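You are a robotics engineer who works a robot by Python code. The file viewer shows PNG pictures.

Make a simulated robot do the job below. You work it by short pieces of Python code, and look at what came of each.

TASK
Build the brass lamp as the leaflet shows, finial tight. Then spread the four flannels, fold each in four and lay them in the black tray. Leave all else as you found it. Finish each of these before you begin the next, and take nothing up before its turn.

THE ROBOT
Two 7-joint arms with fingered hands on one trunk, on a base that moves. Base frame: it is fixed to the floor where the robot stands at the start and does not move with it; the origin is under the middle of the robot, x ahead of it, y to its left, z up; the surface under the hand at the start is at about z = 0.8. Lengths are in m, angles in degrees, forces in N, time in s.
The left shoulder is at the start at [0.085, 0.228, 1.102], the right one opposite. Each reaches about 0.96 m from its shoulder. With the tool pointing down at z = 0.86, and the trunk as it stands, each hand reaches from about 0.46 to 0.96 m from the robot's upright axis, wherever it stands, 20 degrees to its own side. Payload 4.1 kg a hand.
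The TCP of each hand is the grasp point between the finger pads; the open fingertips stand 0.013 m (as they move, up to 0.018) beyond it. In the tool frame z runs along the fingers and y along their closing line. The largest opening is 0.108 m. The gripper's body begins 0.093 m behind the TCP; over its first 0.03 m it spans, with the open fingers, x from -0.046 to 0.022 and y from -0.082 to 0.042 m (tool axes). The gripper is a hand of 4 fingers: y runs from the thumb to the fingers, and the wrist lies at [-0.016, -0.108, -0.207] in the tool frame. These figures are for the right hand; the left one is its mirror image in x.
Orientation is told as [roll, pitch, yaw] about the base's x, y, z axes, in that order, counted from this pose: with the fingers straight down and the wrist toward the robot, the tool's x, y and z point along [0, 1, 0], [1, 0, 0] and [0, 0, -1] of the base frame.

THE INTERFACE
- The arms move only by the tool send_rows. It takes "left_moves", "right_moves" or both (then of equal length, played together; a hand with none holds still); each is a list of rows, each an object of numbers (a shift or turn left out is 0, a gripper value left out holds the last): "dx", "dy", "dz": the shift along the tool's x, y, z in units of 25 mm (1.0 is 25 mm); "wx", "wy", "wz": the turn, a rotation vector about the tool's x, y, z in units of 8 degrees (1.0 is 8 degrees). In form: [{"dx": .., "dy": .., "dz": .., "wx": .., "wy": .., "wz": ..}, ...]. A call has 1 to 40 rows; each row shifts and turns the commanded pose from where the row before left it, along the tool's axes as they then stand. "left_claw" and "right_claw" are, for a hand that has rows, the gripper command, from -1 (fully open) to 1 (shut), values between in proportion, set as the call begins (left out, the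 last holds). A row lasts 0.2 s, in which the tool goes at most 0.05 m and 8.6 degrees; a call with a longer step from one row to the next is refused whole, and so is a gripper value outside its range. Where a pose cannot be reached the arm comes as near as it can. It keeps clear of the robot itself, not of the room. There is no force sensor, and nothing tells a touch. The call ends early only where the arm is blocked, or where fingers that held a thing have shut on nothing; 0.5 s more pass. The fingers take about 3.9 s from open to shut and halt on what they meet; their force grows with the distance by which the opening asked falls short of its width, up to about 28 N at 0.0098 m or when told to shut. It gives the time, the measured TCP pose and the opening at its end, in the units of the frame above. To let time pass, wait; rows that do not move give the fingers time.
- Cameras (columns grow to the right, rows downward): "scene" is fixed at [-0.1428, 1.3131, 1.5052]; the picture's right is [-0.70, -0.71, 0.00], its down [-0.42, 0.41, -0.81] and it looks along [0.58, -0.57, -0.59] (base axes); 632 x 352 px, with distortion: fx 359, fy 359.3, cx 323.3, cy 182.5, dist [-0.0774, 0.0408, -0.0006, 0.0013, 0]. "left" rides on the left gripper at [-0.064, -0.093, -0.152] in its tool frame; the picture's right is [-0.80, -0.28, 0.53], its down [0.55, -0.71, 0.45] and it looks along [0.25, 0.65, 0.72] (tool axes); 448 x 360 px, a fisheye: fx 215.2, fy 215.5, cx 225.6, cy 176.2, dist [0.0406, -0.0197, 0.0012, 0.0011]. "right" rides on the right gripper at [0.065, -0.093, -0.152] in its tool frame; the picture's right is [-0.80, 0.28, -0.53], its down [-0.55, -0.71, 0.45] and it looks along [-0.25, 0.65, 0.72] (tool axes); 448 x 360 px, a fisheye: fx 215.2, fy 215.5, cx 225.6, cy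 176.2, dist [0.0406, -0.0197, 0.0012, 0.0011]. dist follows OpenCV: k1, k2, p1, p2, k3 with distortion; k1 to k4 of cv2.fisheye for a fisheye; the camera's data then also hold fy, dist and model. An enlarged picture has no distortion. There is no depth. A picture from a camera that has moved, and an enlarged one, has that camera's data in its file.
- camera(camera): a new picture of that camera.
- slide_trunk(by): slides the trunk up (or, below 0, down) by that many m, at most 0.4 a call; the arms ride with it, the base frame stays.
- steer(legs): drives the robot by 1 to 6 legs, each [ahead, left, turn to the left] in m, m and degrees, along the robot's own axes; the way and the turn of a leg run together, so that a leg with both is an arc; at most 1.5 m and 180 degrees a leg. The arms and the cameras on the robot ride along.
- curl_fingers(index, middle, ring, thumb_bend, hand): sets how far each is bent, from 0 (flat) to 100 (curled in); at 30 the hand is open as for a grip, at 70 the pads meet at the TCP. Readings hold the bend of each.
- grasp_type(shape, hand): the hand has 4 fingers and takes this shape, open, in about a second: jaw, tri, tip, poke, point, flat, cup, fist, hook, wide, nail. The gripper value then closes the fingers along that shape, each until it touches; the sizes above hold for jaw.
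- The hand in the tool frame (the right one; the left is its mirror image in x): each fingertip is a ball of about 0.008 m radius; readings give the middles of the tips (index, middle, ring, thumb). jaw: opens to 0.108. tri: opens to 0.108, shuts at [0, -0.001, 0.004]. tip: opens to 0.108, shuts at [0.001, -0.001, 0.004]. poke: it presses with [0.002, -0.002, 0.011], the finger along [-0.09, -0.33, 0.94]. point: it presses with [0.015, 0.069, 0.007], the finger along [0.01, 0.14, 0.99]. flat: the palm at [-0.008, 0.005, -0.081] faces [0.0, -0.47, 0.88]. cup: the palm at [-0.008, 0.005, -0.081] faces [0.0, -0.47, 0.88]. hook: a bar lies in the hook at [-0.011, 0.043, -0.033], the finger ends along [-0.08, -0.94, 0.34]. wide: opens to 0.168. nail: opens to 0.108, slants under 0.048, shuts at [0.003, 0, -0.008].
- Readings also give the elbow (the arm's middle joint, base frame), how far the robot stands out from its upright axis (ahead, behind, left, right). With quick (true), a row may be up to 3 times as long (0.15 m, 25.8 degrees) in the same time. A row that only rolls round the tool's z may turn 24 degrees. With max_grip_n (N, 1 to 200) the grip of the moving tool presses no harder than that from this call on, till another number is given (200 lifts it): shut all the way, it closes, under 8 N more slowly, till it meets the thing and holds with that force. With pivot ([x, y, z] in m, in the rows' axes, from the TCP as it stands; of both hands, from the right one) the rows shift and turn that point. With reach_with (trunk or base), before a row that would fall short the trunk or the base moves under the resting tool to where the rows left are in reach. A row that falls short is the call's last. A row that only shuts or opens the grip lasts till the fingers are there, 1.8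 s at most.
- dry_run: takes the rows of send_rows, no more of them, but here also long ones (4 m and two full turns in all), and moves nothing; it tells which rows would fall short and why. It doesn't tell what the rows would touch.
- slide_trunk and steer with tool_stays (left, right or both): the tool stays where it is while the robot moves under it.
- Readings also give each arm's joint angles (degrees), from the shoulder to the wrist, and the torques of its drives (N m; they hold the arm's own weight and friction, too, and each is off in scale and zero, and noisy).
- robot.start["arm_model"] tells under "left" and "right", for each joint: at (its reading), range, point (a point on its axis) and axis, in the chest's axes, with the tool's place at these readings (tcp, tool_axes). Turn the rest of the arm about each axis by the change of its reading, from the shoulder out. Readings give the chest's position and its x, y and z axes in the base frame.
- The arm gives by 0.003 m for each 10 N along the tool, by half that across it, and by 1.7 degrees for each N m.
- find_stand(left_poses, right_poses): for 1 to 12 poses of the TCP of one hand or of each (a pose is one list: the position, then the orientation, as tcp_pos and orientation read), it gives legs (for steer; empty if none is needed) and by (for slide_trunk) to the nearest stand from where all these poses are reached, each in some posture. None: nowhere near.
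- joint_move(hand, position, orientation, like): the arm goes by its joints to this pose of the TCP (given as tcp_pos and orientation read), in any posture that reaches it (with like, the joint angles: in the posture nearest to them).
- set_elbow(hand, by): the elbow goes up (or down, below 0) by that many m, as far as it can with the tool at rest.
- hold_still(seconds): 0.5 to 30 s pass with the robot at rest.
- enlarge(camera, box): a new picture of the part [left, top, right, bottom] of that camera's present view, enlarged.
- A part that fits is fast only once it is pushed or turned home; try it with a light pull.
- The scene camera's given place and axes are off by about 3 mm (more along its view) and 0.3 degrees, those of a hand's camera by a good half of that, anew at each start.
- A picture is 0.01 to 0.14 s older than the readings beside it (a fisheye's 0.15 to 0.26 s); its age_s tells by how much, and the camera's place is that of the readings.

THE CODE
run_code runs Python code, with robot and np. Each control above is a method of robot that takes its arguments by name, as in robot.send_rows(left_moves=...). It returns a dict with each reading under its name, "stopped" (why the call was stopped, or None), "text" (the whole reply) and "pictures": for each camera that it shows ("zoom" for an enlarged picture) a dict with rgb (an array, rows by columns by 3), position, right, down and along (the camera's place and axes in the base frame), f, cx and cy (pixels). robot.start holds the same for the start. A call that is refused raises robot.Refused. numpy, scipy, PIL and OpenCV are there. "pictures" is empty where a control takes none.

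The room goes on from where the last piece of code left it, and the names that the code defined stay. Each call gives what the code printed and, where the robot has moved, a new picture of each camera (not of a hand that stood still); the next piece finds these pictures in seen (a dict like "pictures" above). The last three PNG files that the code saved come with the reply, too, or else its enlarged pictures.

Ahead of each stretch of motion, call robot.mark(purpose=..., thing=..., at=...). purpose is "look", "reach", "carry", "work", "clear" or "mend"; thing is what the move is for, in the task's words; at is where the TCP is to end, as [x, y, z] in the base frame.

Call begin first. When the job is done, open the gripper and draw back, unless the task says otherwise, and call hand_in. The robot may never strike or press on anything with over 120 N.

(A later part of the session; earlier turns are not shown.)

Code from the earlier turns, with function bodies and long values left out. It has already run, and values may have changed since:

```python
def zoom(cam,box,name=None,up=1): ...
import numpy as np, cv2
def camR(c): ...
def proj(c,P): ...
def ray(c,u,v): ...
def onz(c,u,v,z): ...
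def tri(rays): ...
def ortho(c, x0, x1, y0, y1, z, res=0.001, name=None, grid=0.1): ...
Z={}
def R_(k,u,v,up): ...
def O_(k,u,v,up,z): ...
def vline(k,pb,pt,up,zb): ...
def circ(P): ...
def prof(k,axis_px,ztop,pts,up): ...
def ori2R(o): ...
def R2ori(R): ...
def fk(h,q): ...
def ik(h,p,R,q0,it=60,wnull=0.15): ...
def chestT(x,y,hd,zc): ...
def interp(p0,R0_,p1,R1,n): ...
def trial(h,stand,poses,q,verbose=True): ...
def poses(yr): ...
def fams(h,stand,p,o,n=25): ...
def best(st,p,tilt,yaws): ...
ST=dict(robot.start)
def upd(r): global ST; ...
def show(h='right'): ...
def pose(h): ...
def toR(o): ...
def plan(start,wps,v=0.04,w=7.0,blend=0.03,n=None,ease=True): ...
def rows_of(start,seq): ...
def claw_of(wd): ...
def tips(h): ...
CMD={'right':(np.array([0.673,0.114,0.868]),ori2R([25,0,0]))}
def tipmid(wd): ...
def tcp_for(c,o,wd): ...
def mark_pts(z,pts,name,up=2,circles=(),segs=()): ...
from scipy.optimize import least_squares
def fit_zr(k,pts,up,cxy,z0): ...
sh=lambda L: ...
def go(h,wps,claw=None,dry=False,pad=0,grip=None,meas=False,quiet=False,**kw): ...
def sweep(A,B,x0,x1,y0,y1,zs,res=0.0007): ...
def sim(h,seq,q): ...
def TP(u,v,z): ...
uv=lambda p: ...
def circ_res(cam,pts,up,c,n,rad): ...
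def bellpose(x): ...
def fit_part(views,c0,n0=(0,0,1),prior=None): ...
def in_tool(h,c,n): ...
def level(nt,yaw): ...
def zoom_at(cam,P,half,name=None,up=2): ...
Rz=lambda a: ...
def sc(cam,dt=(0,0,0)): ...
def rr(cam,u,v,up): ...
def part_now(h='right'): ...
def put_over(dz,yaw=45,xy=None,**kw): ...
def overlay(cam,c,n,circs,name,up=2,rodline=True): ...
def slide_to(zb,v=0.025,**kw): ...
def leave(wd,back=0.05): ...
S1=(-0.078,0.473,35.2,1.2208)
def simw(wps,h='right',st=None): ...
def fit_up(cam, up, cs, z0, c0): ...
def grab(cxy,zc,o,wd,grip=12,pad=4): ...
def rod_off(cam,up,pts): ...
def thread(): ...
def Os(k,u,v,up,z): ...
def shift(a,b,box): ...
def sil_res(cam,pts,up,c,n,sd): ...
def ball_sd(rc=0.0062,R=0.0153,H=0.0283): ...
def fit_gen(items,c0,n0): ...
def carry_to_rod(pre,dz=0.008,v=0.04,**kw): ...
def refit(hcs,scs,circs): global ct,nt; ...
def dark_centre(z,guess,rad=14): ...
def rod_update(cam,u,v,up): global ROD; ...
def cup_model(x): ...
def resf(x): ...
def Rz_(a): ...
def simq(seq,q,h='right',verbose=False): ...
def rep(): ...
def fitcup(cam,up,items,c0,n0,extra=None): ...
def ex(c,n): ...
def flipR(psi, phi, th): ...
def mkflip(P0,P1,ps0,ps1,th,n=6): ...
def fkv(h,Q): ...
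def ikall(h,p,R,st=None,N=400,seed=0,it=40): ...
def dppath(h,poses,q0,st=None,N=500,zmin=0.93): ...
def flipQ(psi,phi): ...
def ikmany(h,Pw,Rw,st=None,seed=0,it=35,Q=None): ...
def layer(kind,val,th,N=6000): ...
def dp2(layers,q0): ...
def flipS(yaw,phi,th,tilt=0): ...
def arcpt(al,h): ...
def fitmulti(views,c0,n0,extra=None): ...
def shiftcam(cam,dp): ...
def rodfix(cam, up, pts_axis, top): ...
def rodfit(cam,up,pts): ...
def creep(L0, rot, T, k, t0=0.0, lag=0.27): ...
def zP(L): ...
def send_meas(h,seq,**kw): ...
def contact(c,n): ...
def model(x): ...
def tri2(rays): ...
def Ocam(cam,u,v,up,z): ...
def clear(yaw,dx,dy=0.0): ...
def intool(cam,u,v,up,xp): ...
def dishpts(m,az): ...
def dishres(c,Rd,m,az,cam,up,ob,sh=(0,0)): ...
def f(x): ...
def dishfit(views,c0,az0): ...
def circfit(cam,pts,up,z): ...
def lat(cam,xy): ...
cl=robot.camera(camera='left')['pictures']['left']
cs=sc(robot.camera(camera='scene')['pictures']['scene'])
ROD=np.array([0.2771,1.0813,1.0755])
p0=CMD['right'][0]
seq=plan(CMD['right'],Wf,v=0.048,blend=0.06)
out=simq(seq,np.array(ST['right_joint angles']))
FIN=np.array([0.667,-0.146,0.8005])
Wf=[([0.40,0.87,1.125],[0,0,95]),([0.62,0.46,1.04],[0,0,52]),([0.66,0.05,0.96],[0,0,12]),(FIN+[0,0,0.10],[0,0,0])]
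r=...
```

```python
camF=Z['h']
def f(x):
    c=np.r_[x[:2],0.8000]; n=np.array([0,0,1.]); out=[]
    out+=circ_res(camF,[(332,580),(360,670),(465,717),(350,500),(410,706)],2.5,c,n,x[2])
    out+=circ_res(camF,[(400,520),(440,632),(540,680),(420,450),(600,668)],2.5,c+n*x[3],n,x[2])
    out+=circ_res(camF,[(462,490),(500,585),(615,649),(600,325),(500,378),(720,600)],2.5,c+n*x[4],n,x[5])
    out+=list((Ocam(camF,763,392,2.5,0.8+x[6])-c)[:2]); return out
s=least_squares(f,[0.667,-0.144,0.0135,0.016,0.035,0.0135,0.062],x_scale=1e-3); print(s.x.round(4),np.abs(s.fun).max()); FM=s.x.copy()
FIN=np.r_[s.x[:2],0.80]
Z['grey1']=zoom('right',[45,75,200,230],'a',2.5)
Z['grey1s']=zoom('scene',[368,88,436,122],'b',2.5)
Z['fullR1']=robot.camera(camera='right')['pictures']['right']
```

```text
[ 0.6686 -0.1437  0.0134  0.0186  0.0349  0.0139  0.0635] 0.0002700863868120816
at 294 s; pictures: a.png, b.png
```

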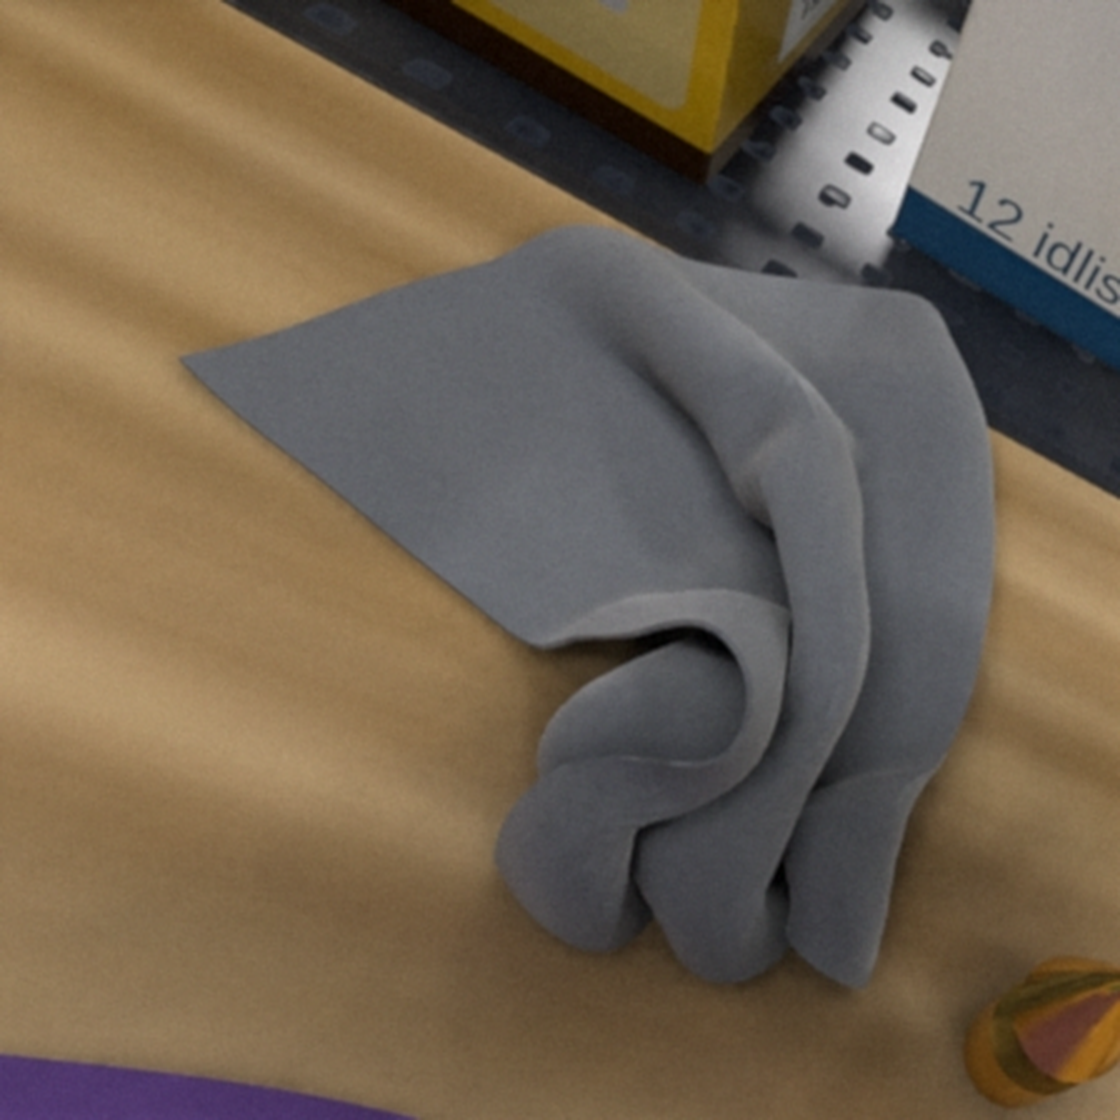

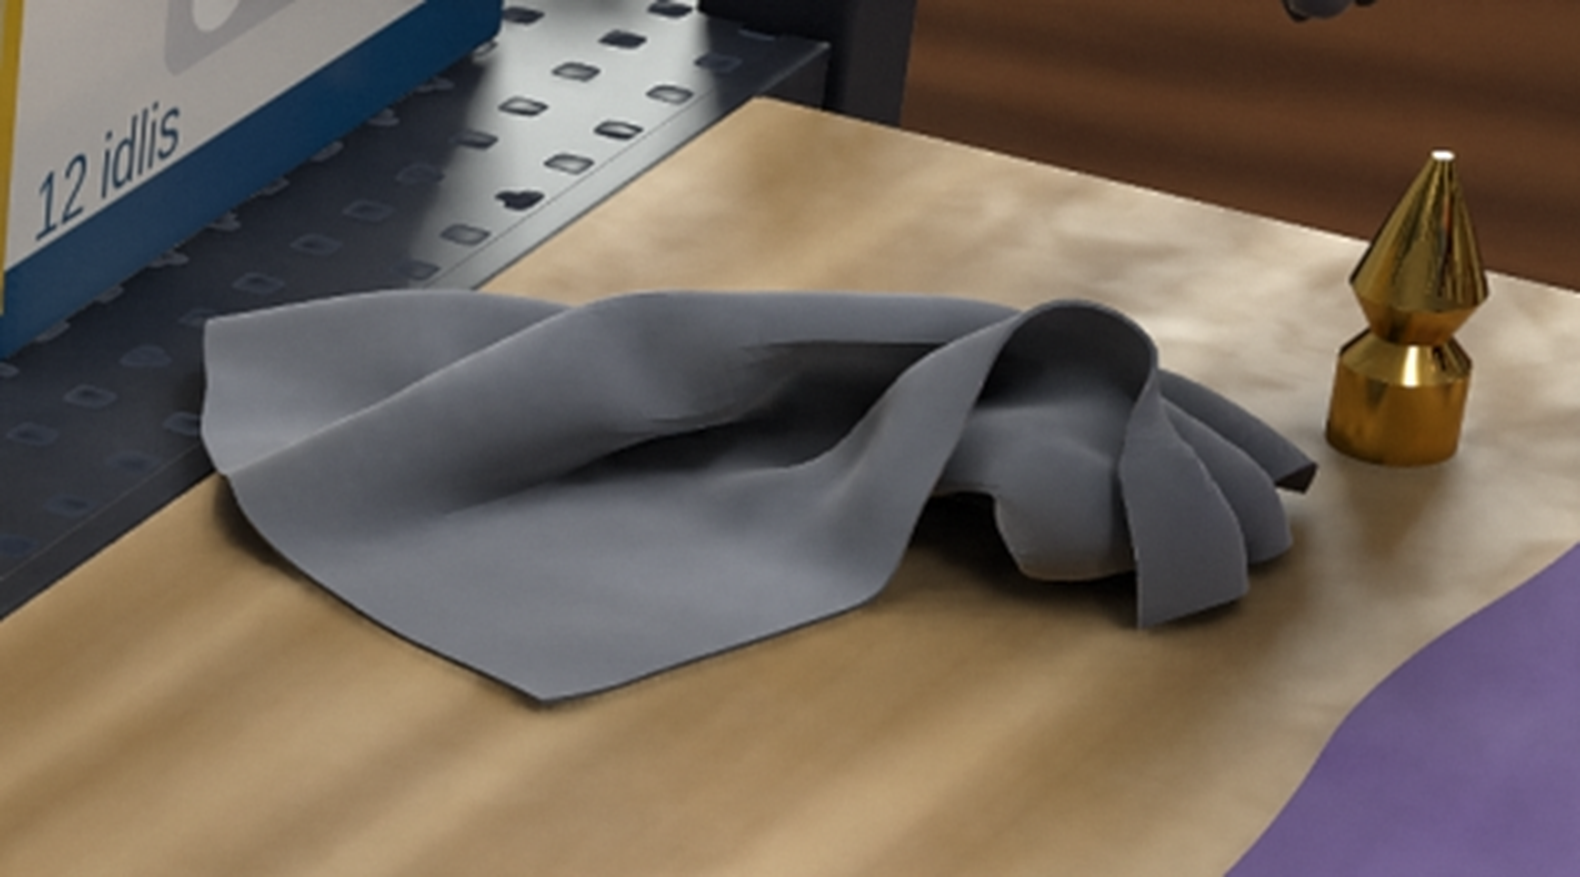

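```python
o=[0,-2.0,0]; R=ori2R(o); Tg=np.r_[FIN[:2],0.8130]-R@np.array([-0.0006,0.0008,0.0038]); off=CMD['right'][0]-pose('right')[0]
robot.mark(purpose='reach',thing='finial of the lamp',at=list(Tg))
r=go('right',[(Tg+off+[0,0,0.05],o),(Tg+off,o)],claw=claw_of(0.04),v=0.018,quiet=True,blend=0.01); T=tips('right'); print(T.round(4))
Z['h']=zoom('right',[180,160,275,255],'a',2.5)
overlay(Z['h'],FIN,np.array([0,0,1.]),[(0,0.0134),(0.0186,0.0134),(0.0349,0.0139),(0.0635,0.002)],'a',2.5,False)
Z['fin']=zoom('scene',[405,80,455,114],'b',2)
```

```text
err mm [-1.1 -0.4 -2.8] deg [0.3  0.1  0.01] torq [-0.98, 22.33, 8.51, 3.07, -0.84, 0.99, 0.05]
[[ 0.6955 -0.1336  0.8137]
 [ 0.6957 -0.1525  0.8138]
 [ 0.6573 -0.1694  0.8757]
 [ 0.6397 -0.1454  0.8129]]
at 296 s; pictures: scene, right, a.png, b.png
```

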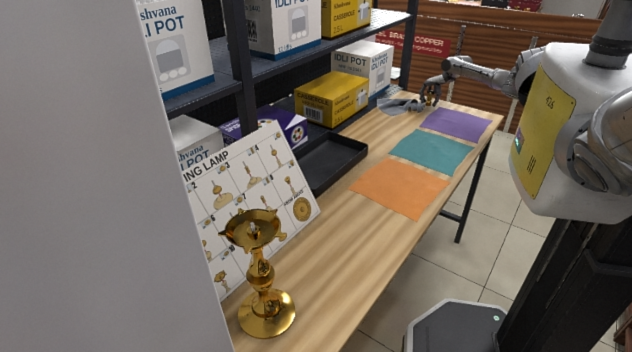

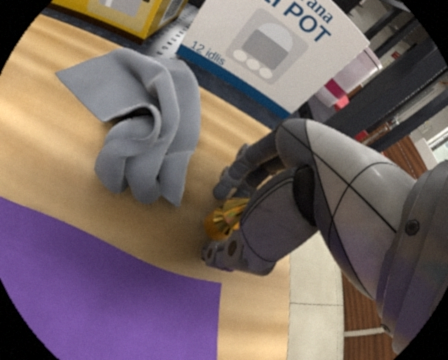

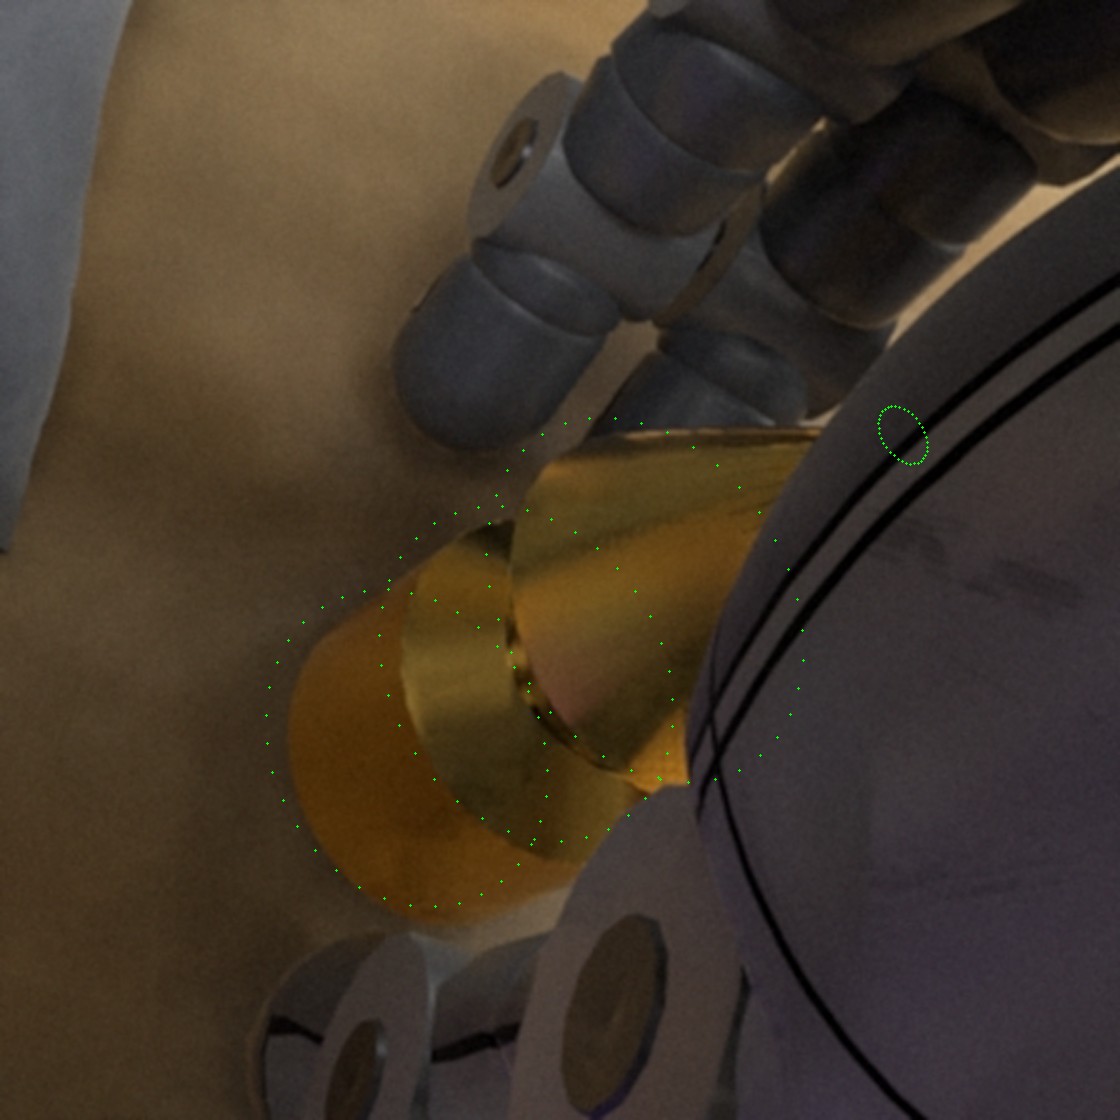

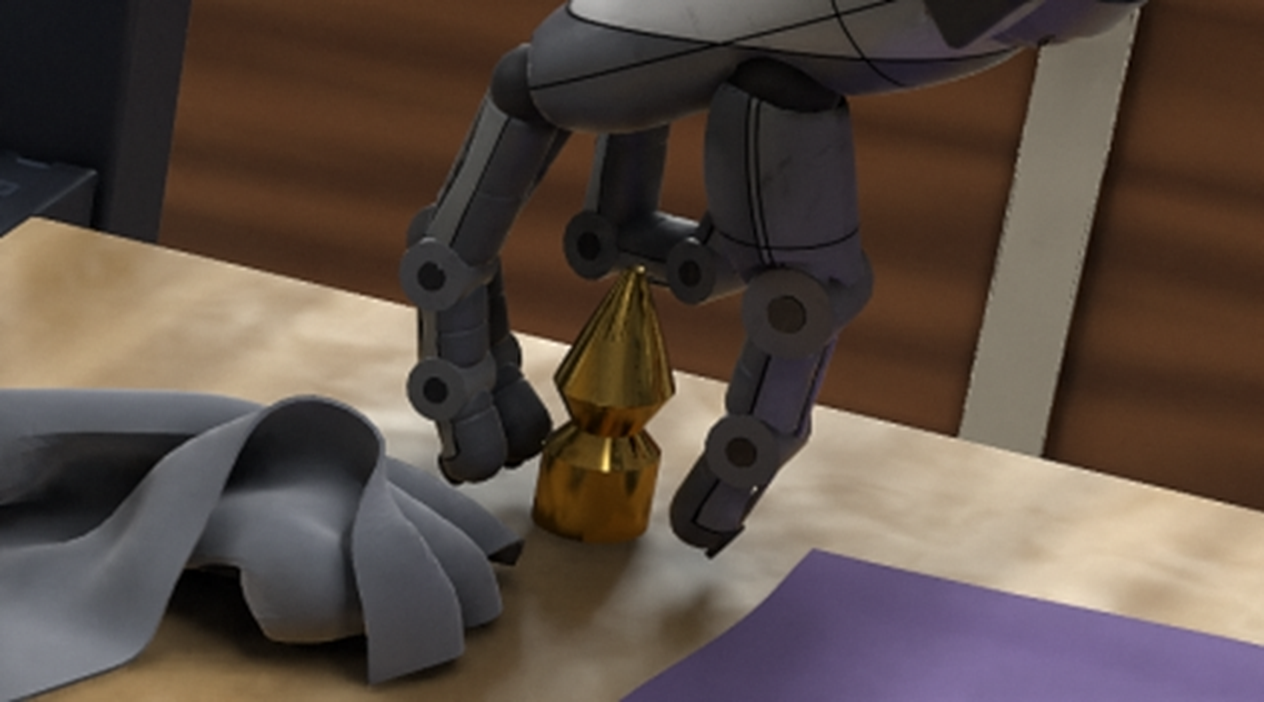

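```python
camF2=Z['h']
def f(x):
    c=np.r_[x[:2],0.8005]; n=np.array([0,0,1.]); out=[]
    out+=circ_res(camF2,[(287,730),(330,862),(440,922),(320,635)],2.5,c,n,x[2])
    out+=circ_res(camF2,[(402,670),(450,790),(560,860),(500,522)],2.5,c+n*x[3],n,x[2])
    out+=circ_res(camF2,[(512,570),(560,730),(650,790),(550,465)],2.5,c+n*x[4],n,x[2]+0.0003); return out+[(x[2]-0.0133)*2]
s=least_squares(f,[0.667,-0.146,0.0135,0.017,0.035],x_scale=1e-3); print(s.x.round(4),np.abs(s.fun).max())
FIN=np.r_[s.x[:2],0.8005]
Tg=np.r_[FIN[:2],0.8122]-R@np.array([-0.0004,0.0008,0.0038]); off=CMD['right'][0]-pose('right')[0]
r=go('right',[(Tg+off,o)],claw=1,grip=15,pad=6,quiet=True); print(ST['right_width'],ST['right_fingertips'],tips('right')[:,2].round(4))
Z['h']=zoom('right',[180,160,275,255],'a',2.5)
overlay(Z['h'],FIN,np.array([0,0,1.]),[(0,0.0133),(s.x[3],0.0133),(s.x[4],0.0136)],'a',2.5,False)
Z['fin']=zoom('scene',[405,80,455,114],'b',2)
```

```text
[ 0.668  -0.1456  0.0134  0.0186  0.0341] 0.00048049270619182627
err mm [-1.2 -0.6 -3. ] deg [0.3  0.1  0.01] torq [-0.81, 23.16, 8.39, 2.85, -0.74, 1.01, 0.04]
0.0202 [[0.0097, 0.0174, 0.0031], [-0.0081, 0.0182, 0.0039], [-0.0269, -0.0065, -0.0675], [0.0002, -0.0175, 0.0028]] [0.8132 0.8124 0.8828 0.8123]
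at 298 s; pictures: scene, right, a.png, b.png
```

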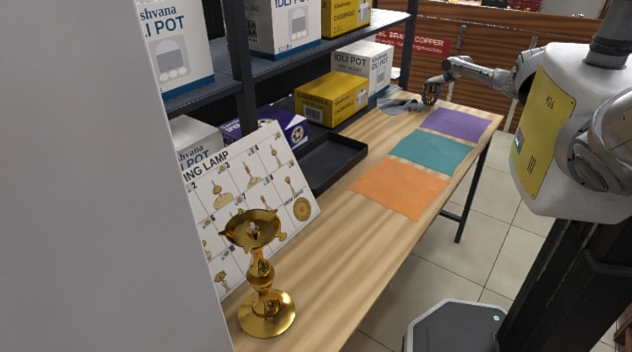

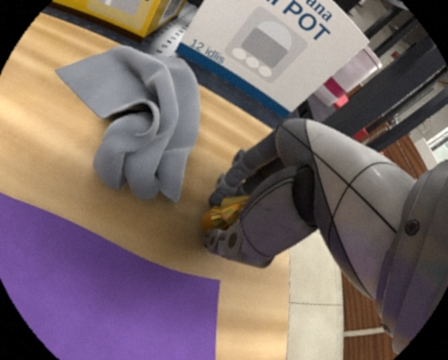

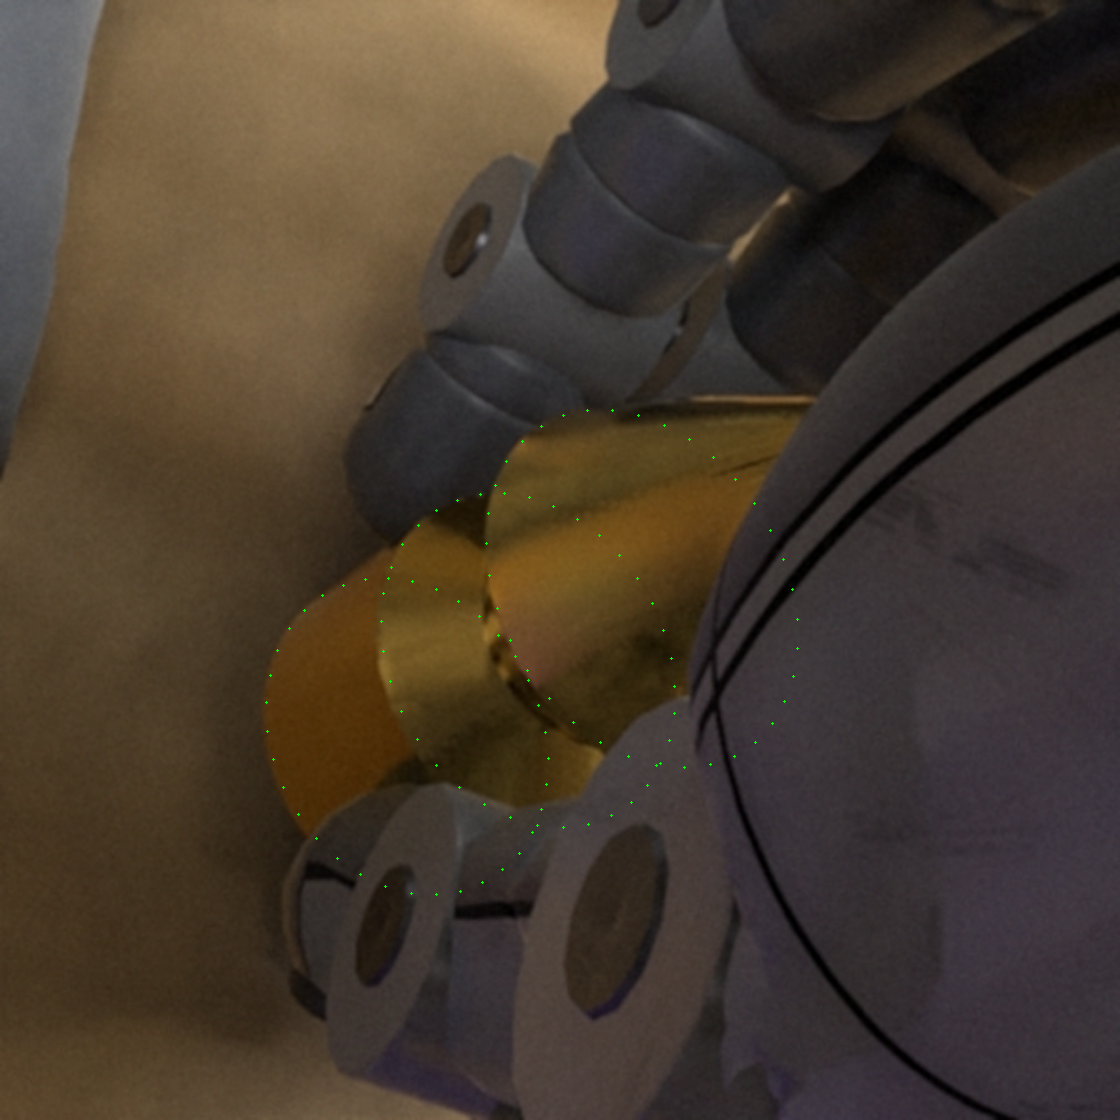

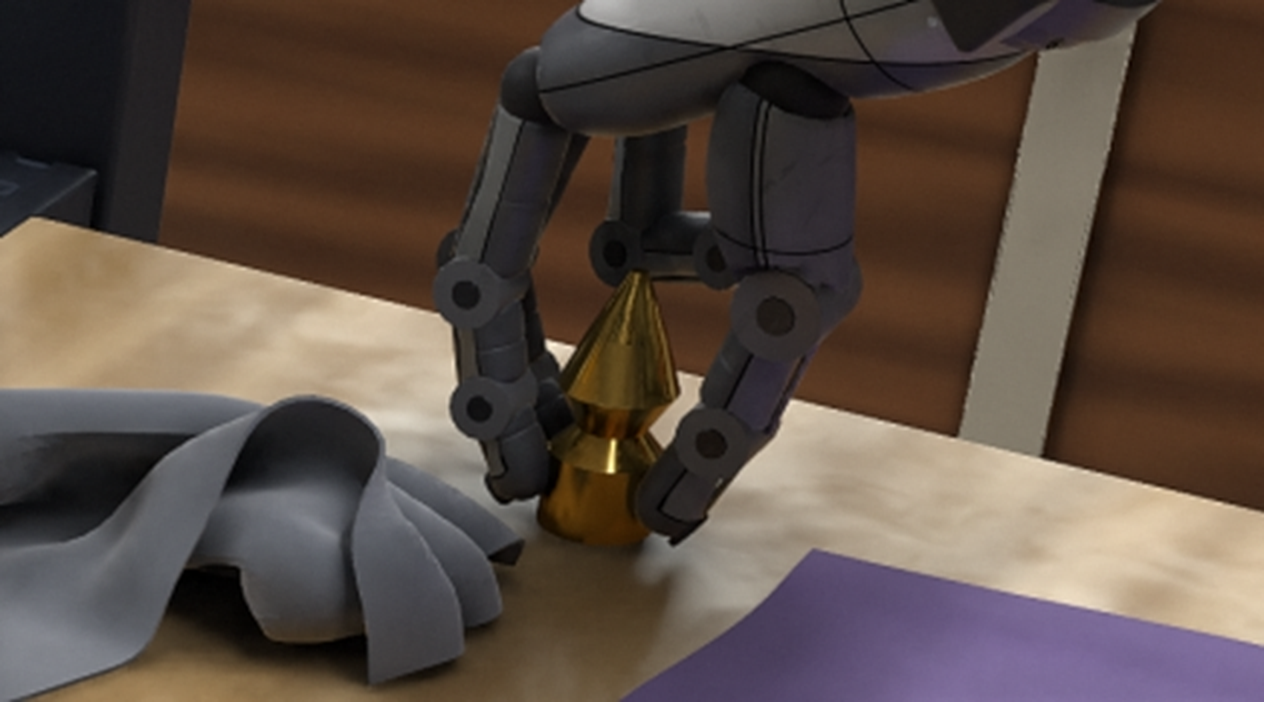

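```python
ct,nt=in_tool('right',FIN+[-0.0004,0,0],np.array([0,0,1.])); print(ct,nt)
def simq2(seq,q,st,h='right',wn=0.08):
    c,Rc=chestT(*st); out=[]
    for p_,R_m in seq:
        q,e,m=ik(h,Rc.T@(p_-c),Rc.T@R_m,q,it=16,wnull=wn); P=fk(h,q)[2]@Rc.T+c; out.append((q.copy(),e,m,P[3],P[5]))
    return out
for st in [(-0.11,0.64,35.2,1.22),(-0.12,0.69,35.2,1.22),(-0.12,0.69,35.2,1.36),(-0.125,0.74,35.2,1.36)]:
    print(st); q=np.array([87.7,0.8,-47.8,63.3,74.2,-70.8,-0.1])
    ys=list(range(110,226,5))+list(range(225,-16,-5))
    out=simq2([(ROD+[0,0,0.002],ori2R([0,0,y])) for y in ys],q,st)
    for y,o_ in list(zip(ys,out))[24::6]: print('  ',y,o_[0].round(),'e%.3f'%o_[1],'m',round(o_[2]),o_[3].round(2),o_[4].round(2))
print({k:ST[k] for k in ST if 'stand' in k or 'base' in k or 'trunk' in k or 'left_el' in k})
```

```text
[-0.0003  0.0002  0.0152] [ 0.0052  0.0332 -0.9994]
(-0.11, 0.64, 35.2, 1.22)
   225 [ 104.   -0.  -75.   38.  130. -114. -123.] e0.010 m 1 [0.28 0.83 1.3 ] [0.34 1.17 1.28]
   195 [ 97.  11. -66.  56. 128. -99. -89.] e0.000 m 16 [0.35 0.78 1.28] [0.38 1.13 1.28]
   165 [ 90.  20. -62.  76. 119. -80. -56.] e0.000 m 35 [0.41 0.73 1.25] [0.39 1.07 1.28]
   135 [ 86.  28. -63.  94. 102. -64. -19.] e0.000 m 50 [0.44 0.68 1.24] [0.37 1.02 1.28]
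   105 [ 87.  32. -70. 107.  77. -58.  26.] e0.000 m 37 [0.45 0.66 1.25] [0.32 0.98 1.28]
   75 [ 89.  30. -75. 112.  59. -70.  67.] e0.000 m 32 [0.44 0.68 1.26] [0.26 0.97 1.28]
   45 [ 97.  25. -82. 111.  59. -84. 100.] e0.000 m 31 [0.41 0.71 1.3 ] [0.21 0.99 1.28]
   15 [109.  19. -90. 104.  75. -91. 128.] e0.000 m 24 [0.36 0.76 1.36] [0.18 1.04 1.28]
   -15 [120.  10. -99.  90.  99. -92. 147.] e0.000 m 23 [0.29 0.79 1.41] [0.17 1.09 1.28]
(-0.12, 0.69, 35.2, 1.22)
   225 [  99.   13.  -72.   63.  131. -111. -112.] e0.000 m 4 [0.35 0.83 1.29] [0.34 1.17 1.28]
   195 [ 94.  21. -67.  73. 131. -95. -85.] e0.000 m 20 [0.39 0.78 1.28] [0.38 1.13 1.28]
   165 [ 88.  29. -62.  88. 120. -78. -54.] e0.000 m 37 [0.43 0.73 1.25] [0.39 1.07 1.28]
   135 [ 85.  35. -64. 104. 103. -62. -17.] e0.000 m 40 [0.45 0.68 1.25] [0.37 1.02 1.28]
   105 [ 85.  39. -70. 116.  77. -58.  28.] e0.000 m 28 [0.45 0.67 1.25] [0.32 0.98 1.28]
   75 [ 87.  37. -74. 121.  58. -71.  68.] e0.000 m 23 [0.45 0.68 1.26] [0.26 0.97 1.28]
   45 [ 96.  32. -82. 121.  58. -86. 102.] e0.000 m 23 [0.42 0.72 1.31] [0.21 0.99 1.28]
   15 [109.  25. -91. 115.  74. -92. 132.] e0.000 m 23 [0.37 0.77 1.37] [0.18 1.04 1.28]
   -15 [ 121.   17. -100.  103.   98.  -90.  152.] e0.000 m 20 [0.3  0.81 1.43] [0.17 1.09 1.28]
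(-0.12, 0.69, 35.2, 1.36)
   225 [  88.    8.  -76.   62.  120. -103. -117.] e0.000 m 12 [0.35 0.83 1.35] [0.34 1.17 1.28]
   195 [ 83.  17. -72.  72. 121. -88. -90.] e0.000 m 27 [0.39 0.79 1.34] [0.38 1.13 1.28]
   165 [ 77.  25. -68.  87. 111. -72. -59.] e0.000 m 43 [0.42 0.73 1.31] [0.39 1.07 1.28]
   135 [ 73.  31. -70. 102.  90. -56. -20.] e0.000 m 42 [0.44 0.68 1.3 ] [0.37 1.02 1.28]
   105 [ 68.  33. -72. 113.  59. -57.  25.] e0.000 m 31 [0.44 0.66 1.27] [0.32 0.98 1.28]
   75 [ 65.  29. -73. 116.  38. -74.  61.] e0.000 m 28 [0.43 0.67 1.24] [0.26 0.97 1.28]
   45 [ 70.  23. -79. 115.  34. -93.  94.] e0.000 m 22 [0.41 0.72 1.26] [0.21 0.99 1.28]
   15 [  82.   18.  -87.  110.   50. -103.  129.] e0.000 m 12 [0.39 0.77 1.32] [0.18 1.04 1.28]
   -15 [  97.   12.  -96.  101.   77. -100.  158.] e0.000 m 14 [0.35 0.83 1.41] [0.17 1.09 1.28]
(-0.125, 0.74, 35.2, 1.36)
   225 [  86.   18.  -77.   78.  121.  -99. -112.] e0.000 m 16 [0.38 0.84 1.35] [0.34 1.17 1.28]
   195 [ 81.  25. -74.  85. 121. -85. -87.] e0.000 m 30 [0.41 0.79 1.34] [0.38 1.13 1.28]
   165 [ 75.  32. -69.  98. 111. -69. -57.] e0.000 m 46 [0.44 0.73 1.31] [0.39 1.07 1.28]
   135 [ 71.  39. -71. 111.  89. -55. -18.] e0.000 m 33 [0.45 0.68 1.3 ] [0.37 1.02 1.28]
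   105 [ 65.  39. -72. 121.  57. -58.  27.] e0.000 m 23 [0.45 0.66 1.27] [0.32 0.98 1.28]
   75 [ 62.  35. -73. 125.  37. -76.  62.] e0.000 m 19 [0.43 0.68 1.24] [0.26 0.97 1.28]
   45 [ 67.  29. -79. 124.  32. -95.  95.] e0.000 m 20 [0.42 0.73 1.25] [0.21 0.99 1.28]
   15 [  81.   24.  -89.  120.   49. -105.  133.] e0.000 m 10 [0.41 0.79 1.33] [0.18 1.04 1.28]
   -15 [  97.   18.  -98.  112.   77. -100.  164.] e0.000 m 8 [0.37 0.85 1.42] [0.17 1.09 1.28]
{'left_elbow': [-0.207, 1.015, 1.474], 'trunk travel left (down, up)': [-0.724, 0.216], 'stands out': [0.3, 0.29, 0.77, 0.99]}
at 298 s; pictures: none, as the robot has not moved
```

```python
p0=CMD['right'][0]
Wb=[(p0+[0,0,0.07],None),([0.655,0.03,0.97],level(nt,12)),([0.61,0.45,1.06],level(nt,62)),([0.33,0.79,1.125],level(nt,120))]
r=go('right',Wb,dry=True,v=0.045,blend=0.05)
if 'every row' in r['text']:
    robot.mark(purpose='carry',thing='finial of the lamp',at=list(ROD+[0,0,0.02]))
    r=go('right',Wb,v=0.045,blend=0.05)
    Z['h']=zoom('right',[180,160,275,255],'a',2)
    overlay(Z['h'],*part_now(),[(0,0.0133),(0.0186,0.0133),(0.0341,0.0136)],'a',2,False)
    print({k:ST[k] for k in ST if not k.startswith('right') and not k.startswith('left') and k!='text'})
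```

```text
27 rows: every row is in reach
right fingertips at the last pose, as now bent (base frame): [[0.314, 0.799, 1.123], [0.33, 0.809, 1.123], [0.359, 0.794, 1.192], [0.339, 0.774, 1.122]]
err mm [ 1.  -0.5  1.1] deg [-0.1   0.17  0.01] torq [21.27, 4.53, 10.29, -1.45, -1.0, 1.17, 0.04]
t 304.6 right pos [0.331, 0.7895, 1.1261] ori [0.5, -1.9, 120.0] w 0.0185 bend [63.0, 63.0, 100.0, 63.0]
  tips [[0.0087, 0.0171, 0.004], [-0.0101, 0.0188, 0.0044], [-0.0275, -0.0043, -0.0711], [0.0002, -0.0175, 0.0028]]
  q [69.1, 39.2, -39.3, 122.1, 89.1, -79.8, 7.0] elbow [0.501, 0.409, 1.166] chest [-0.0773, 0.4752, 1.2176]
{'stopped': None, 'time': 304.6, 'trunk travel left (down, up)': [-0.724, 0.216], 'robot x, y, heading': [-0.0803, 0.4713, 35.1], 'stands out': [0.57, 0.29, 0.77, 0.46], 'chest position': [-0.0773, 0.4752, 1.2176], 'chest axes': [[0.816, 0.5781, -0.003], [-0.5781, 0.816, -0.0015], [0.0015, 0.003, 1.0]], 'pictures': {'scene': {'position': array([-0.1428,  1.3131,  1.5052]), 'right': array([-0.6991, -0.715 ,  0.    ]), 'down': array([-0.4187,  0.4094, -0.8106]), 'along': array([ 0.5796, -0.5667, -0.5856]), 'f': 359.0, 'cx': 323.3, 'cy': 182.5, 'fy': 359.3, 'dist': array([-0.0774,  0.0408, -0.0006,  0.0013,  0.    ]), 'model': 'radial', 'age_s': 0.113, 'rgb': array([[[137, 132, 134],
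        [136, 131, 134],
        [136, 130, 132],
        ...,
        [ 90,  88,  86],
        [119, 116, 113],
        [117, 114, 110]],

       [[136, 131, 133],
        [135, 130, 133],
        [135, 130, 132],
        ...,
        [157, 155, 155],
        [148, 145, 143],
        [121, 118, 116]],

       [[136, 131, 132],
        [134, 129, 132],
        [134, 130, 132],
        ...,
        [175, 174, 175],
        [175, 173, 173],
        [161, 159, 159]],

       ...,

       [[121, 115, 116],
        [121, 114, 115],
        [119, 114, 114],
        ...,
        [ 84,  59,  48],
        [ 80,  55,  47],
        [ 75,  52,  43]],

       [[121, 115, 116],
        [122, 116, 116],
        [120, 114, 114],
        ...,
        [ 82,  56,  48],
        [ 80,  55,  47],
        [ 77,  53,  45]],

       [[120, 114, 115],
        [121, 115, 115],
        [119, 114, 114],
        ...,
        [ 81,  55,  46],
        [ 79,  54,  44],
        [ 75,  52,  42]]], shape=(352, 632, 3), dtype=uint8)}, 'right': {'position': array([0.5384, 0.1816, 1.1315]), 'right': array([ 0.2828, -0.7987,  0.5311]), 'down': array([-0.707 , -0.5477, -0.4473]), 'along': array([ 0.6482, -0.249 , -0.7196]), 'f': 215.2, 'cx': 225.6, 'cy': 176.2, 'fy': 215.5, 'dist': array([ 0.0406, -0.0197,  0.0012,  0.0011]), 'model': 'fisheye', 'age_s': 0.234, 'rgb': array([[[4, 6, 5],
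        [1, 4, 2],
        [1, 3, 3],
        ...,
        [4, 3, 3],
        [5, 3, 5],
        [5, 4, 5]],

       [[0, 1, 0],
        [0, 0, 0],
        [0, 1, 0],
        ...,
        [1, 1, 0],
        [2, 1, 1],
        [4, 3, 4]],

       [[0, 0, 0],
        [0, 0, 0],
        [0, 0, 0],
        ...,
        [0, 0, 0],
        [2, 2, 2],
        [0, 1, 0]],

       ...,

       [[2, 3, 1],
        [0, 0, 0],
        [1, 3, 0],
        ...,
        [0, 0, 0],
        [1, 0, 0],
        [0, 0, 0]],

       [[0, 0, 0],
        [1, 2, 1],
        [2, 4, 2],
        ...,
        [0, 0, 0],
        [0, 0, 0],
        [0, 0, 0]],

       [[0, 0, 0],
        [2, 3, 3],
        [1, 2, 2],
        ...,
        [0, 0, 1],
        [0, 0, 0],
        [0, 0, 0]]], shape=(360, 448, 3), dtype=uint8)}, 'left': {'position': array([0.0071, 0.587 , 1.0632]), 'right': array([-0.2828, -0.7982, -0.5319]), 'down': array([-0.7079,  0.5478, -0.4459]), 'along': array([ 0.6473,  0.2504, -0.72  ]), 'f': 215.2, 'cx': 225.6, 'cy': 176.2, 'fy': 215.5, 'dist': array([ 0.0406, -0.0197,  0.0012,  0.0011]), 'model': 'fisheye', 'age_s': 0.183, 'rgb': array([[[0, 0, 0],
        [1, 0, 2],
        [1, 1, 2],
        ...,
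        [0, 1, 1],
        [0, 1, 0],
        [0, 2, 1]],

       [[2, 1, 1],
        [2, 1, 1],
        [0, 0, 0],
        ...,
        [0, 1, 1],
        [0, 0, 0],
        [0, 0, 0]],

       [[1, 0, 1],
        [1, 1, 0],
        [0, 0, 0],
        ...,
        [0, 0, 0],
        [0, 0, 0],
        [0, 0, 0]],

       ...,

       [[0, 0, 0],
        [1, 0, 1],
        [0, 0, 0],
        ...,
        [2, 1, 2],
        [2, 1, 3],
        [1, 1, 3]],

       [[1, 0, 0],
        [0, 0, 0],
        [0, 0, 0],
        ...,
        [3, 3, 2],
        [1, 1, 1],
        [0, 0, 0]],

       [[1, 2, 1],
        [0, 0, 0],
        [0, 0, 0],
        ...,
        [2, 3, 3],
        [1, 3, 1],
        [1, 1, 1]]], shape=(360, 448, 3), dtype=uint8)}}, 'arm_model': {'left': {'at': [135.89, 75.46, 93.89, 102.23, -104.5, -83.91, -147.65], 'range': [[-66.0, 170.0], [-23.0, 147.0], [-147.0, 147.0], [2.0, 144.0], [-164.0, 164.0], [-115.0, 115.0], [-172.0, 172.0]], 'point': [[0.0667, 0.163, 0.0009], [0.0817, 0.2255, 0.0368], [0.1235, 0.3058, 0.1074], [0.204, 0.5153, 0.2574], [0.1477, 0.5977, 0.2107], [-0.0158, 0.6622, 0.0565], [0.0176, 0.6624, 0.0128]], 'axis': [[0.0009, -0.9546, -0.2979], [-0.7201, -0.2073, 0.6622], [-0.3641, -0.6995, -0.615], [-0.7586, -0.1604, 0.6316], [0.6053, -0.5325, 0.5917], [0.4236, 0.8448, 0.3269], [-0.606, -0.004, 0.7955]], 'slides': [False, False, False, False, False, False, False], 'tcp': [0.0936, 0.6469, -0.1499], 'tool_axes': [[-0.0024, 1.0, 0.0032], [1.0, 0.0024, 0.0052], [0.0052, 0.0032, -1.0]]}, 'right': {'at': [97.23, 23.85, -62.77, 80.51, -119.11, 92.3, -106.78], 'range': [[-66.0, 170.0], [-23.0, 147.0], [-147.0, 147.0], [2.0, 144.0], [-164.0, 164.0], [-115.0, 115.0], [-172.0, 172.0]], 'point': [[0.0667, -0.1683, 0.0001], [0.0882, -0.2347, 0.0234], [0.2013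, -0.2432, 0.0414], [0.4666, -0.2322, 0.0893], [0.5188, -0.1386, 0.1155], [0.5154, 0.0949, 0.125], [0.5488, 0.095, 0.0813]], 'axis': [[-0.0009, -0.9561, 0.2932], [0.1289, -0.2908, -0.9481], [0.9849, -0.0742, 0.1567], [-0.1676, -0.1778, 0.9697], [0.2058, 0.9556, 0.2108], [-0.7608, 0.2917, -0.5797], [0.6067, 0.0028, -0.7949]], 'slides': [False, False, False, False, False, False, False], 'tcp': [0.6249, 0.1119, -0.0812], 'tool_axes': [[0.0008, 1.0, 0.0041], [1.0, -0.0008, 0.0061], [0.0061, 0.0041, -1.0]]}}, 'taken': '', 'stopped in row 5 (right hand)': 'the held thing left the tool; the commanded pose is now the measured one', 'stopped in row 4 (right hand)': 'the held thing left the tool; the commanded pose is now the measured one'}
at 305 s; pictures: scene, right, a.png
```

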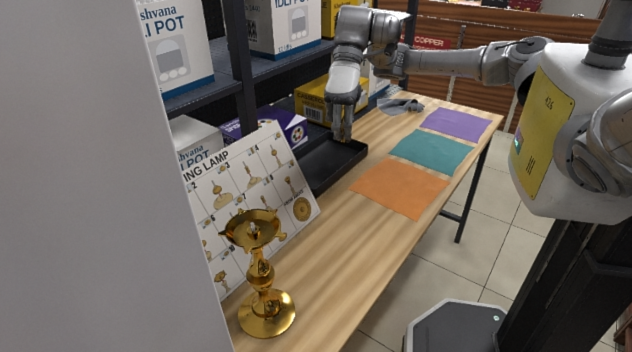

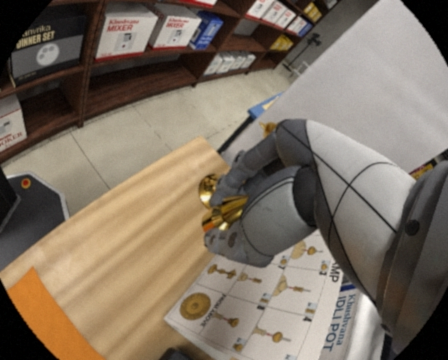

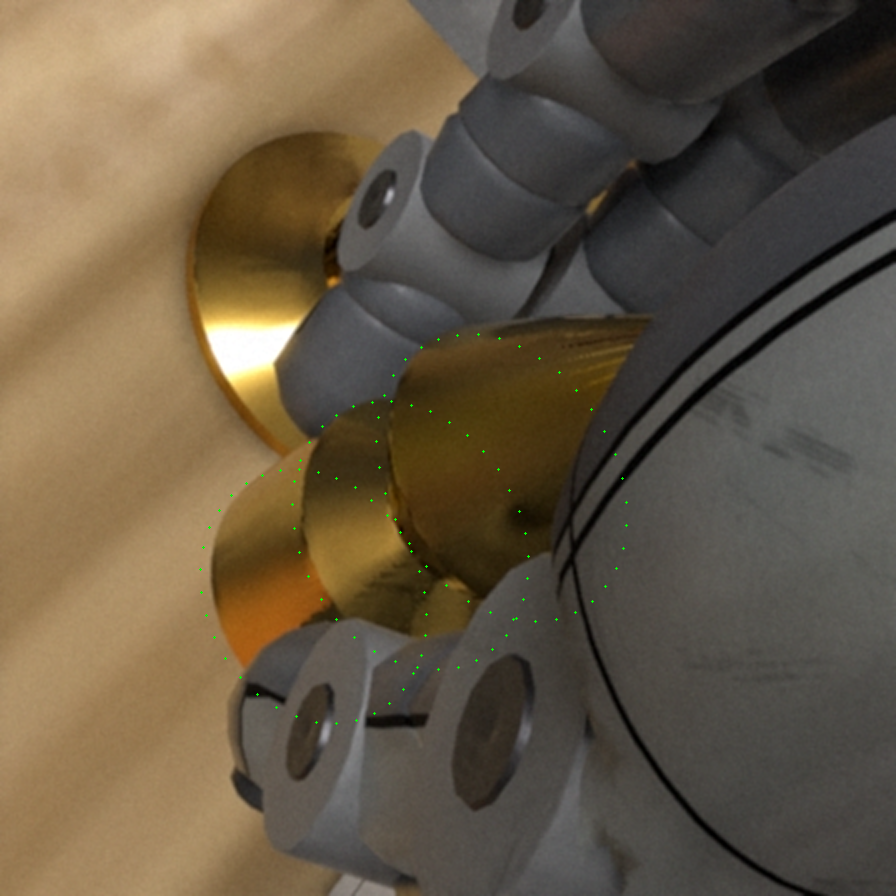

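```python
r=upd(robot.steer(legs=[[0.074,0.164,0]])); print(ST['robot x, y, heading'],ST['chest position']); show()
CMD['right']=(pose('right')[0]-np.array([0.001,-0.0005,0.0011]),pose('right')[1]); CMD['left']=pose('left')
S1=(ST['chest position'][0],ST['chest position'][1],ST['robot x, y, heading'][2]+0.1,1.2208); c_,Rc_=chestT(*S1)
cr=robot.camera(camera='right')['pictures']['right']; print(proj(cr,np.array([ROD,np.r_[ROD[:2],0.80]])))
Z['h']=zoom('right',[130,130,290,290],'a',2.5)
Z['s']=zoom('scene',[215,130,345,260],'b',2)
```

```text
[-0.1152, 0.6495, 35.3] [-0.1129, 0.6535, 1.2176]
t 306.7 right pos [0.296, 0.9667, 1.1259] ori [0.5, -1.9, 120.0] w 0.0185 bend [63.0, 63.0, 100.0, 63.0]
  tips [[0.0087, 0.0171, 0.004], [-0.0101, 0.0188, 0.0044], [-0.0275, -0.0043, -0.0711], [0.0002, -0.0175, 0.0028]]
  q [69.0, 39.3, -39.2, 122.2, 89.1, -79.8, 7.0] elbow [0.466, 0.586, 1.166] chest [-0.1129, 0.6535, 1.2176]
[[247.3145 183.1157]
 [176.7461 235.2968]]
at 307 s; pictures: scene, right, left, a.png, b.png
```

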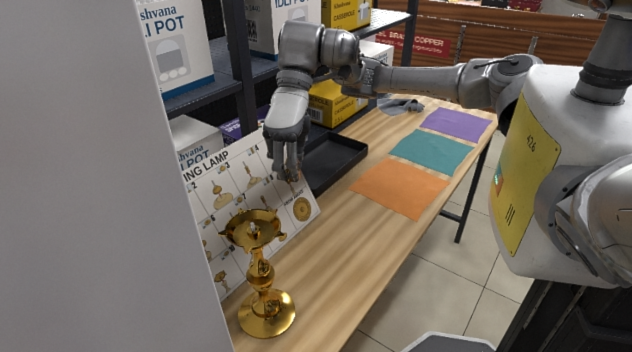

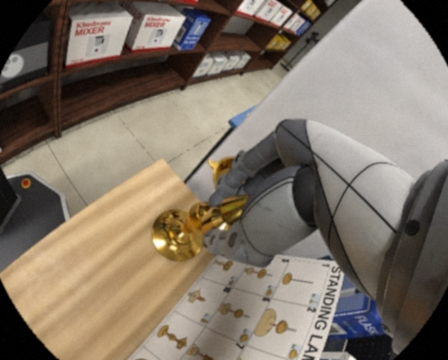

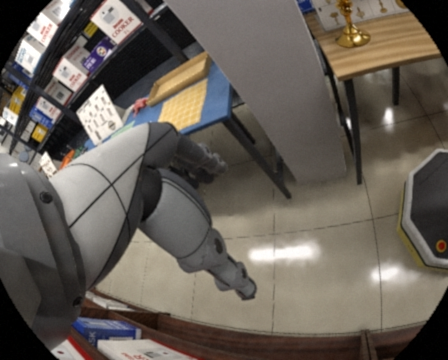

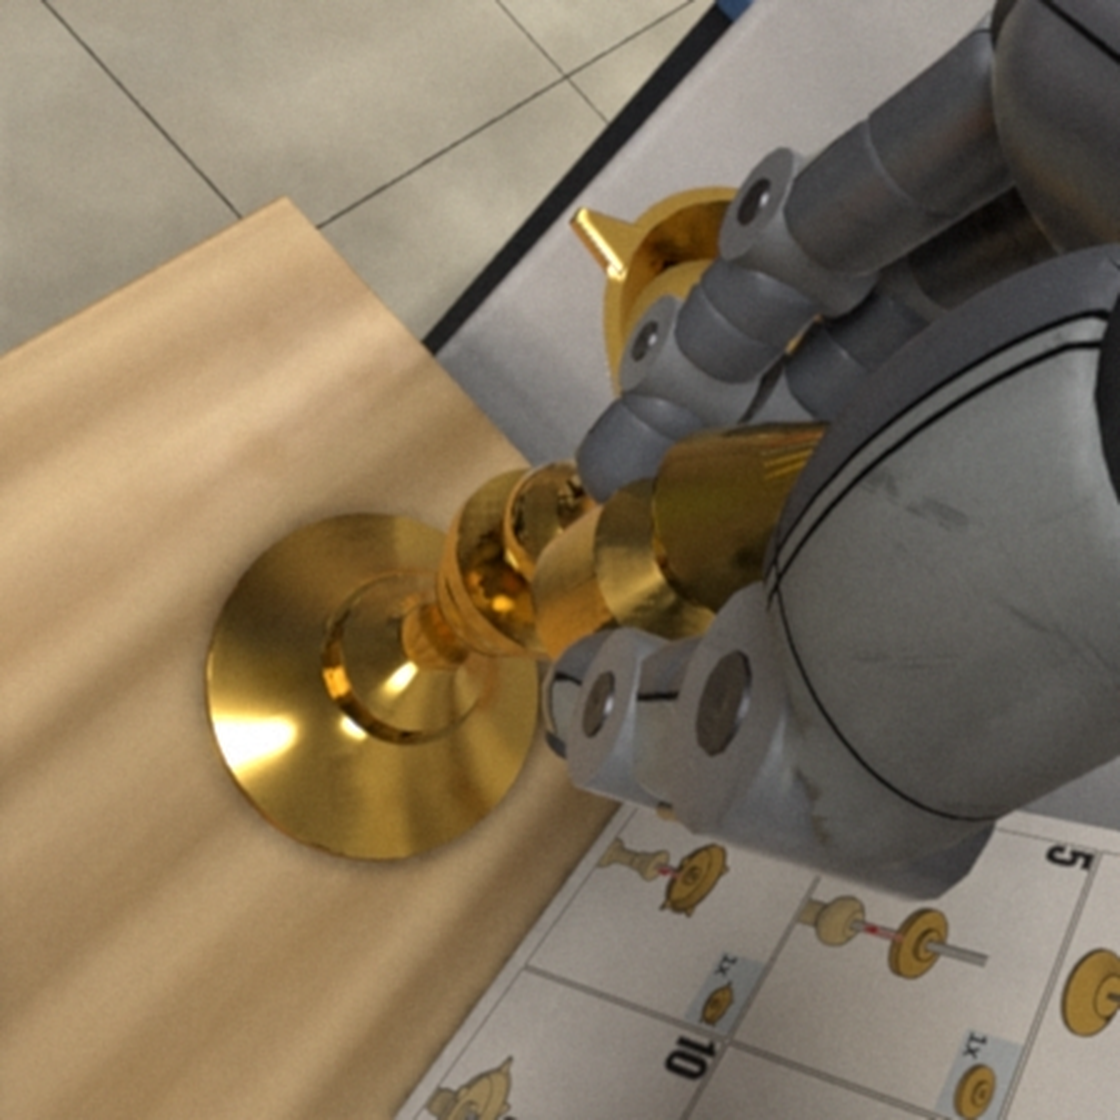

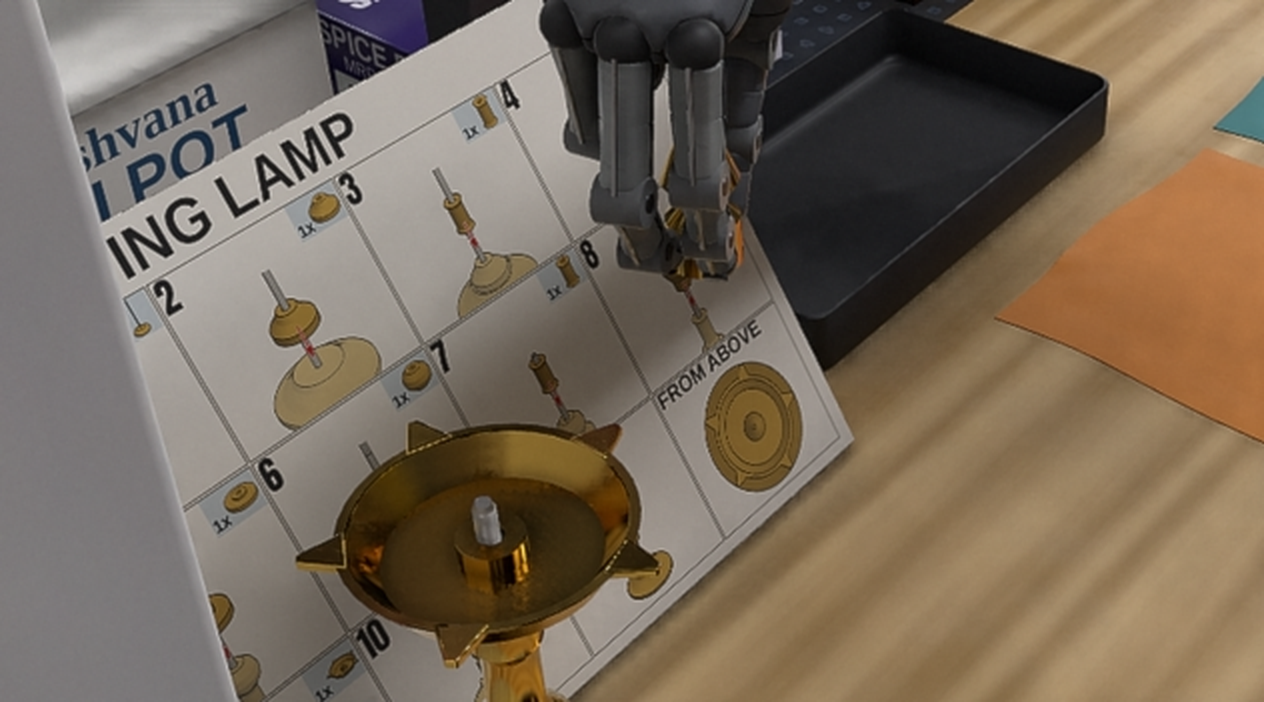

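```python
xb,e=circfit(Z['h'],[(207,680),(365,513),(380,858),(255,555),(255,805),(490,805),(440,533)],2.5,0.803); print('base',xb.round(4),e.round(4))
ROD=np.array([xb[0],xb[1]-0.001,1.0755]); print(ROD)
Rl=level(nt,195); end=ROD+[0,0,0.012]-Rl@ct
W=[(end+[0,-0.02,0.012],level(nt,180)),(end,Rl)]
r=go('right',W,dry=True,v=0.03,w=8)
if 'every row' in r['text']:
    r=go('right',W,v=0.03,w=8,blend=0.015); c,n=part_now(); print('part-rod mm',np.round((c-ROD)*1000,1))
    Z['h']=zoom('right',[150,160,285,295],'a',2.5)
    Z['s']=zoom('scene',[212,182,292,252],'b',3)
```

```text
base [0.2771 1.0837 0.0648] 0.0007
[0.2771 1.0827 1.0755]
11 rows: every row is in reach
right fingertips at the last pose, as now bent (base frame): [[0.264, 1.069, 1.101], [0.259, 1.087, 1.101], [0.278, 1.11, 1.175], [0.295, 1.086, 1.1]]
err mm [ 0.1 -0.1  1.2] deg [ 0.12 -0.07 -0.3 ] torq [25.0, 6.91, 8.66, 0.19, 0.18, 0.26, 0.05]
t 310.2 right pos [0.2779, 1.0825, 1.1039] ori [0.2, -1.8, -165.3] w 0.0192 bend [64.0, 63.0, 100.0, 63.0]
  tips [[0.0089, 0.0161, 0.0038], [-0.0095, 0.0172, 0.0038], [-0.0275, -0.0043, -0.0711], [0.0005, -0.0179, 0.0026]]
  q [90.8, 11.3, -49.7, 61.7, 118.6, -107.8, -80.5] elbow [0.364, 0.786, 1.245] chest [-0.113, 0.6543, 1.2181]
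part-rod mm [ 0.1 -0.1 13.2]
at 310 s; pictures: scene, right, a.png, b.png
```

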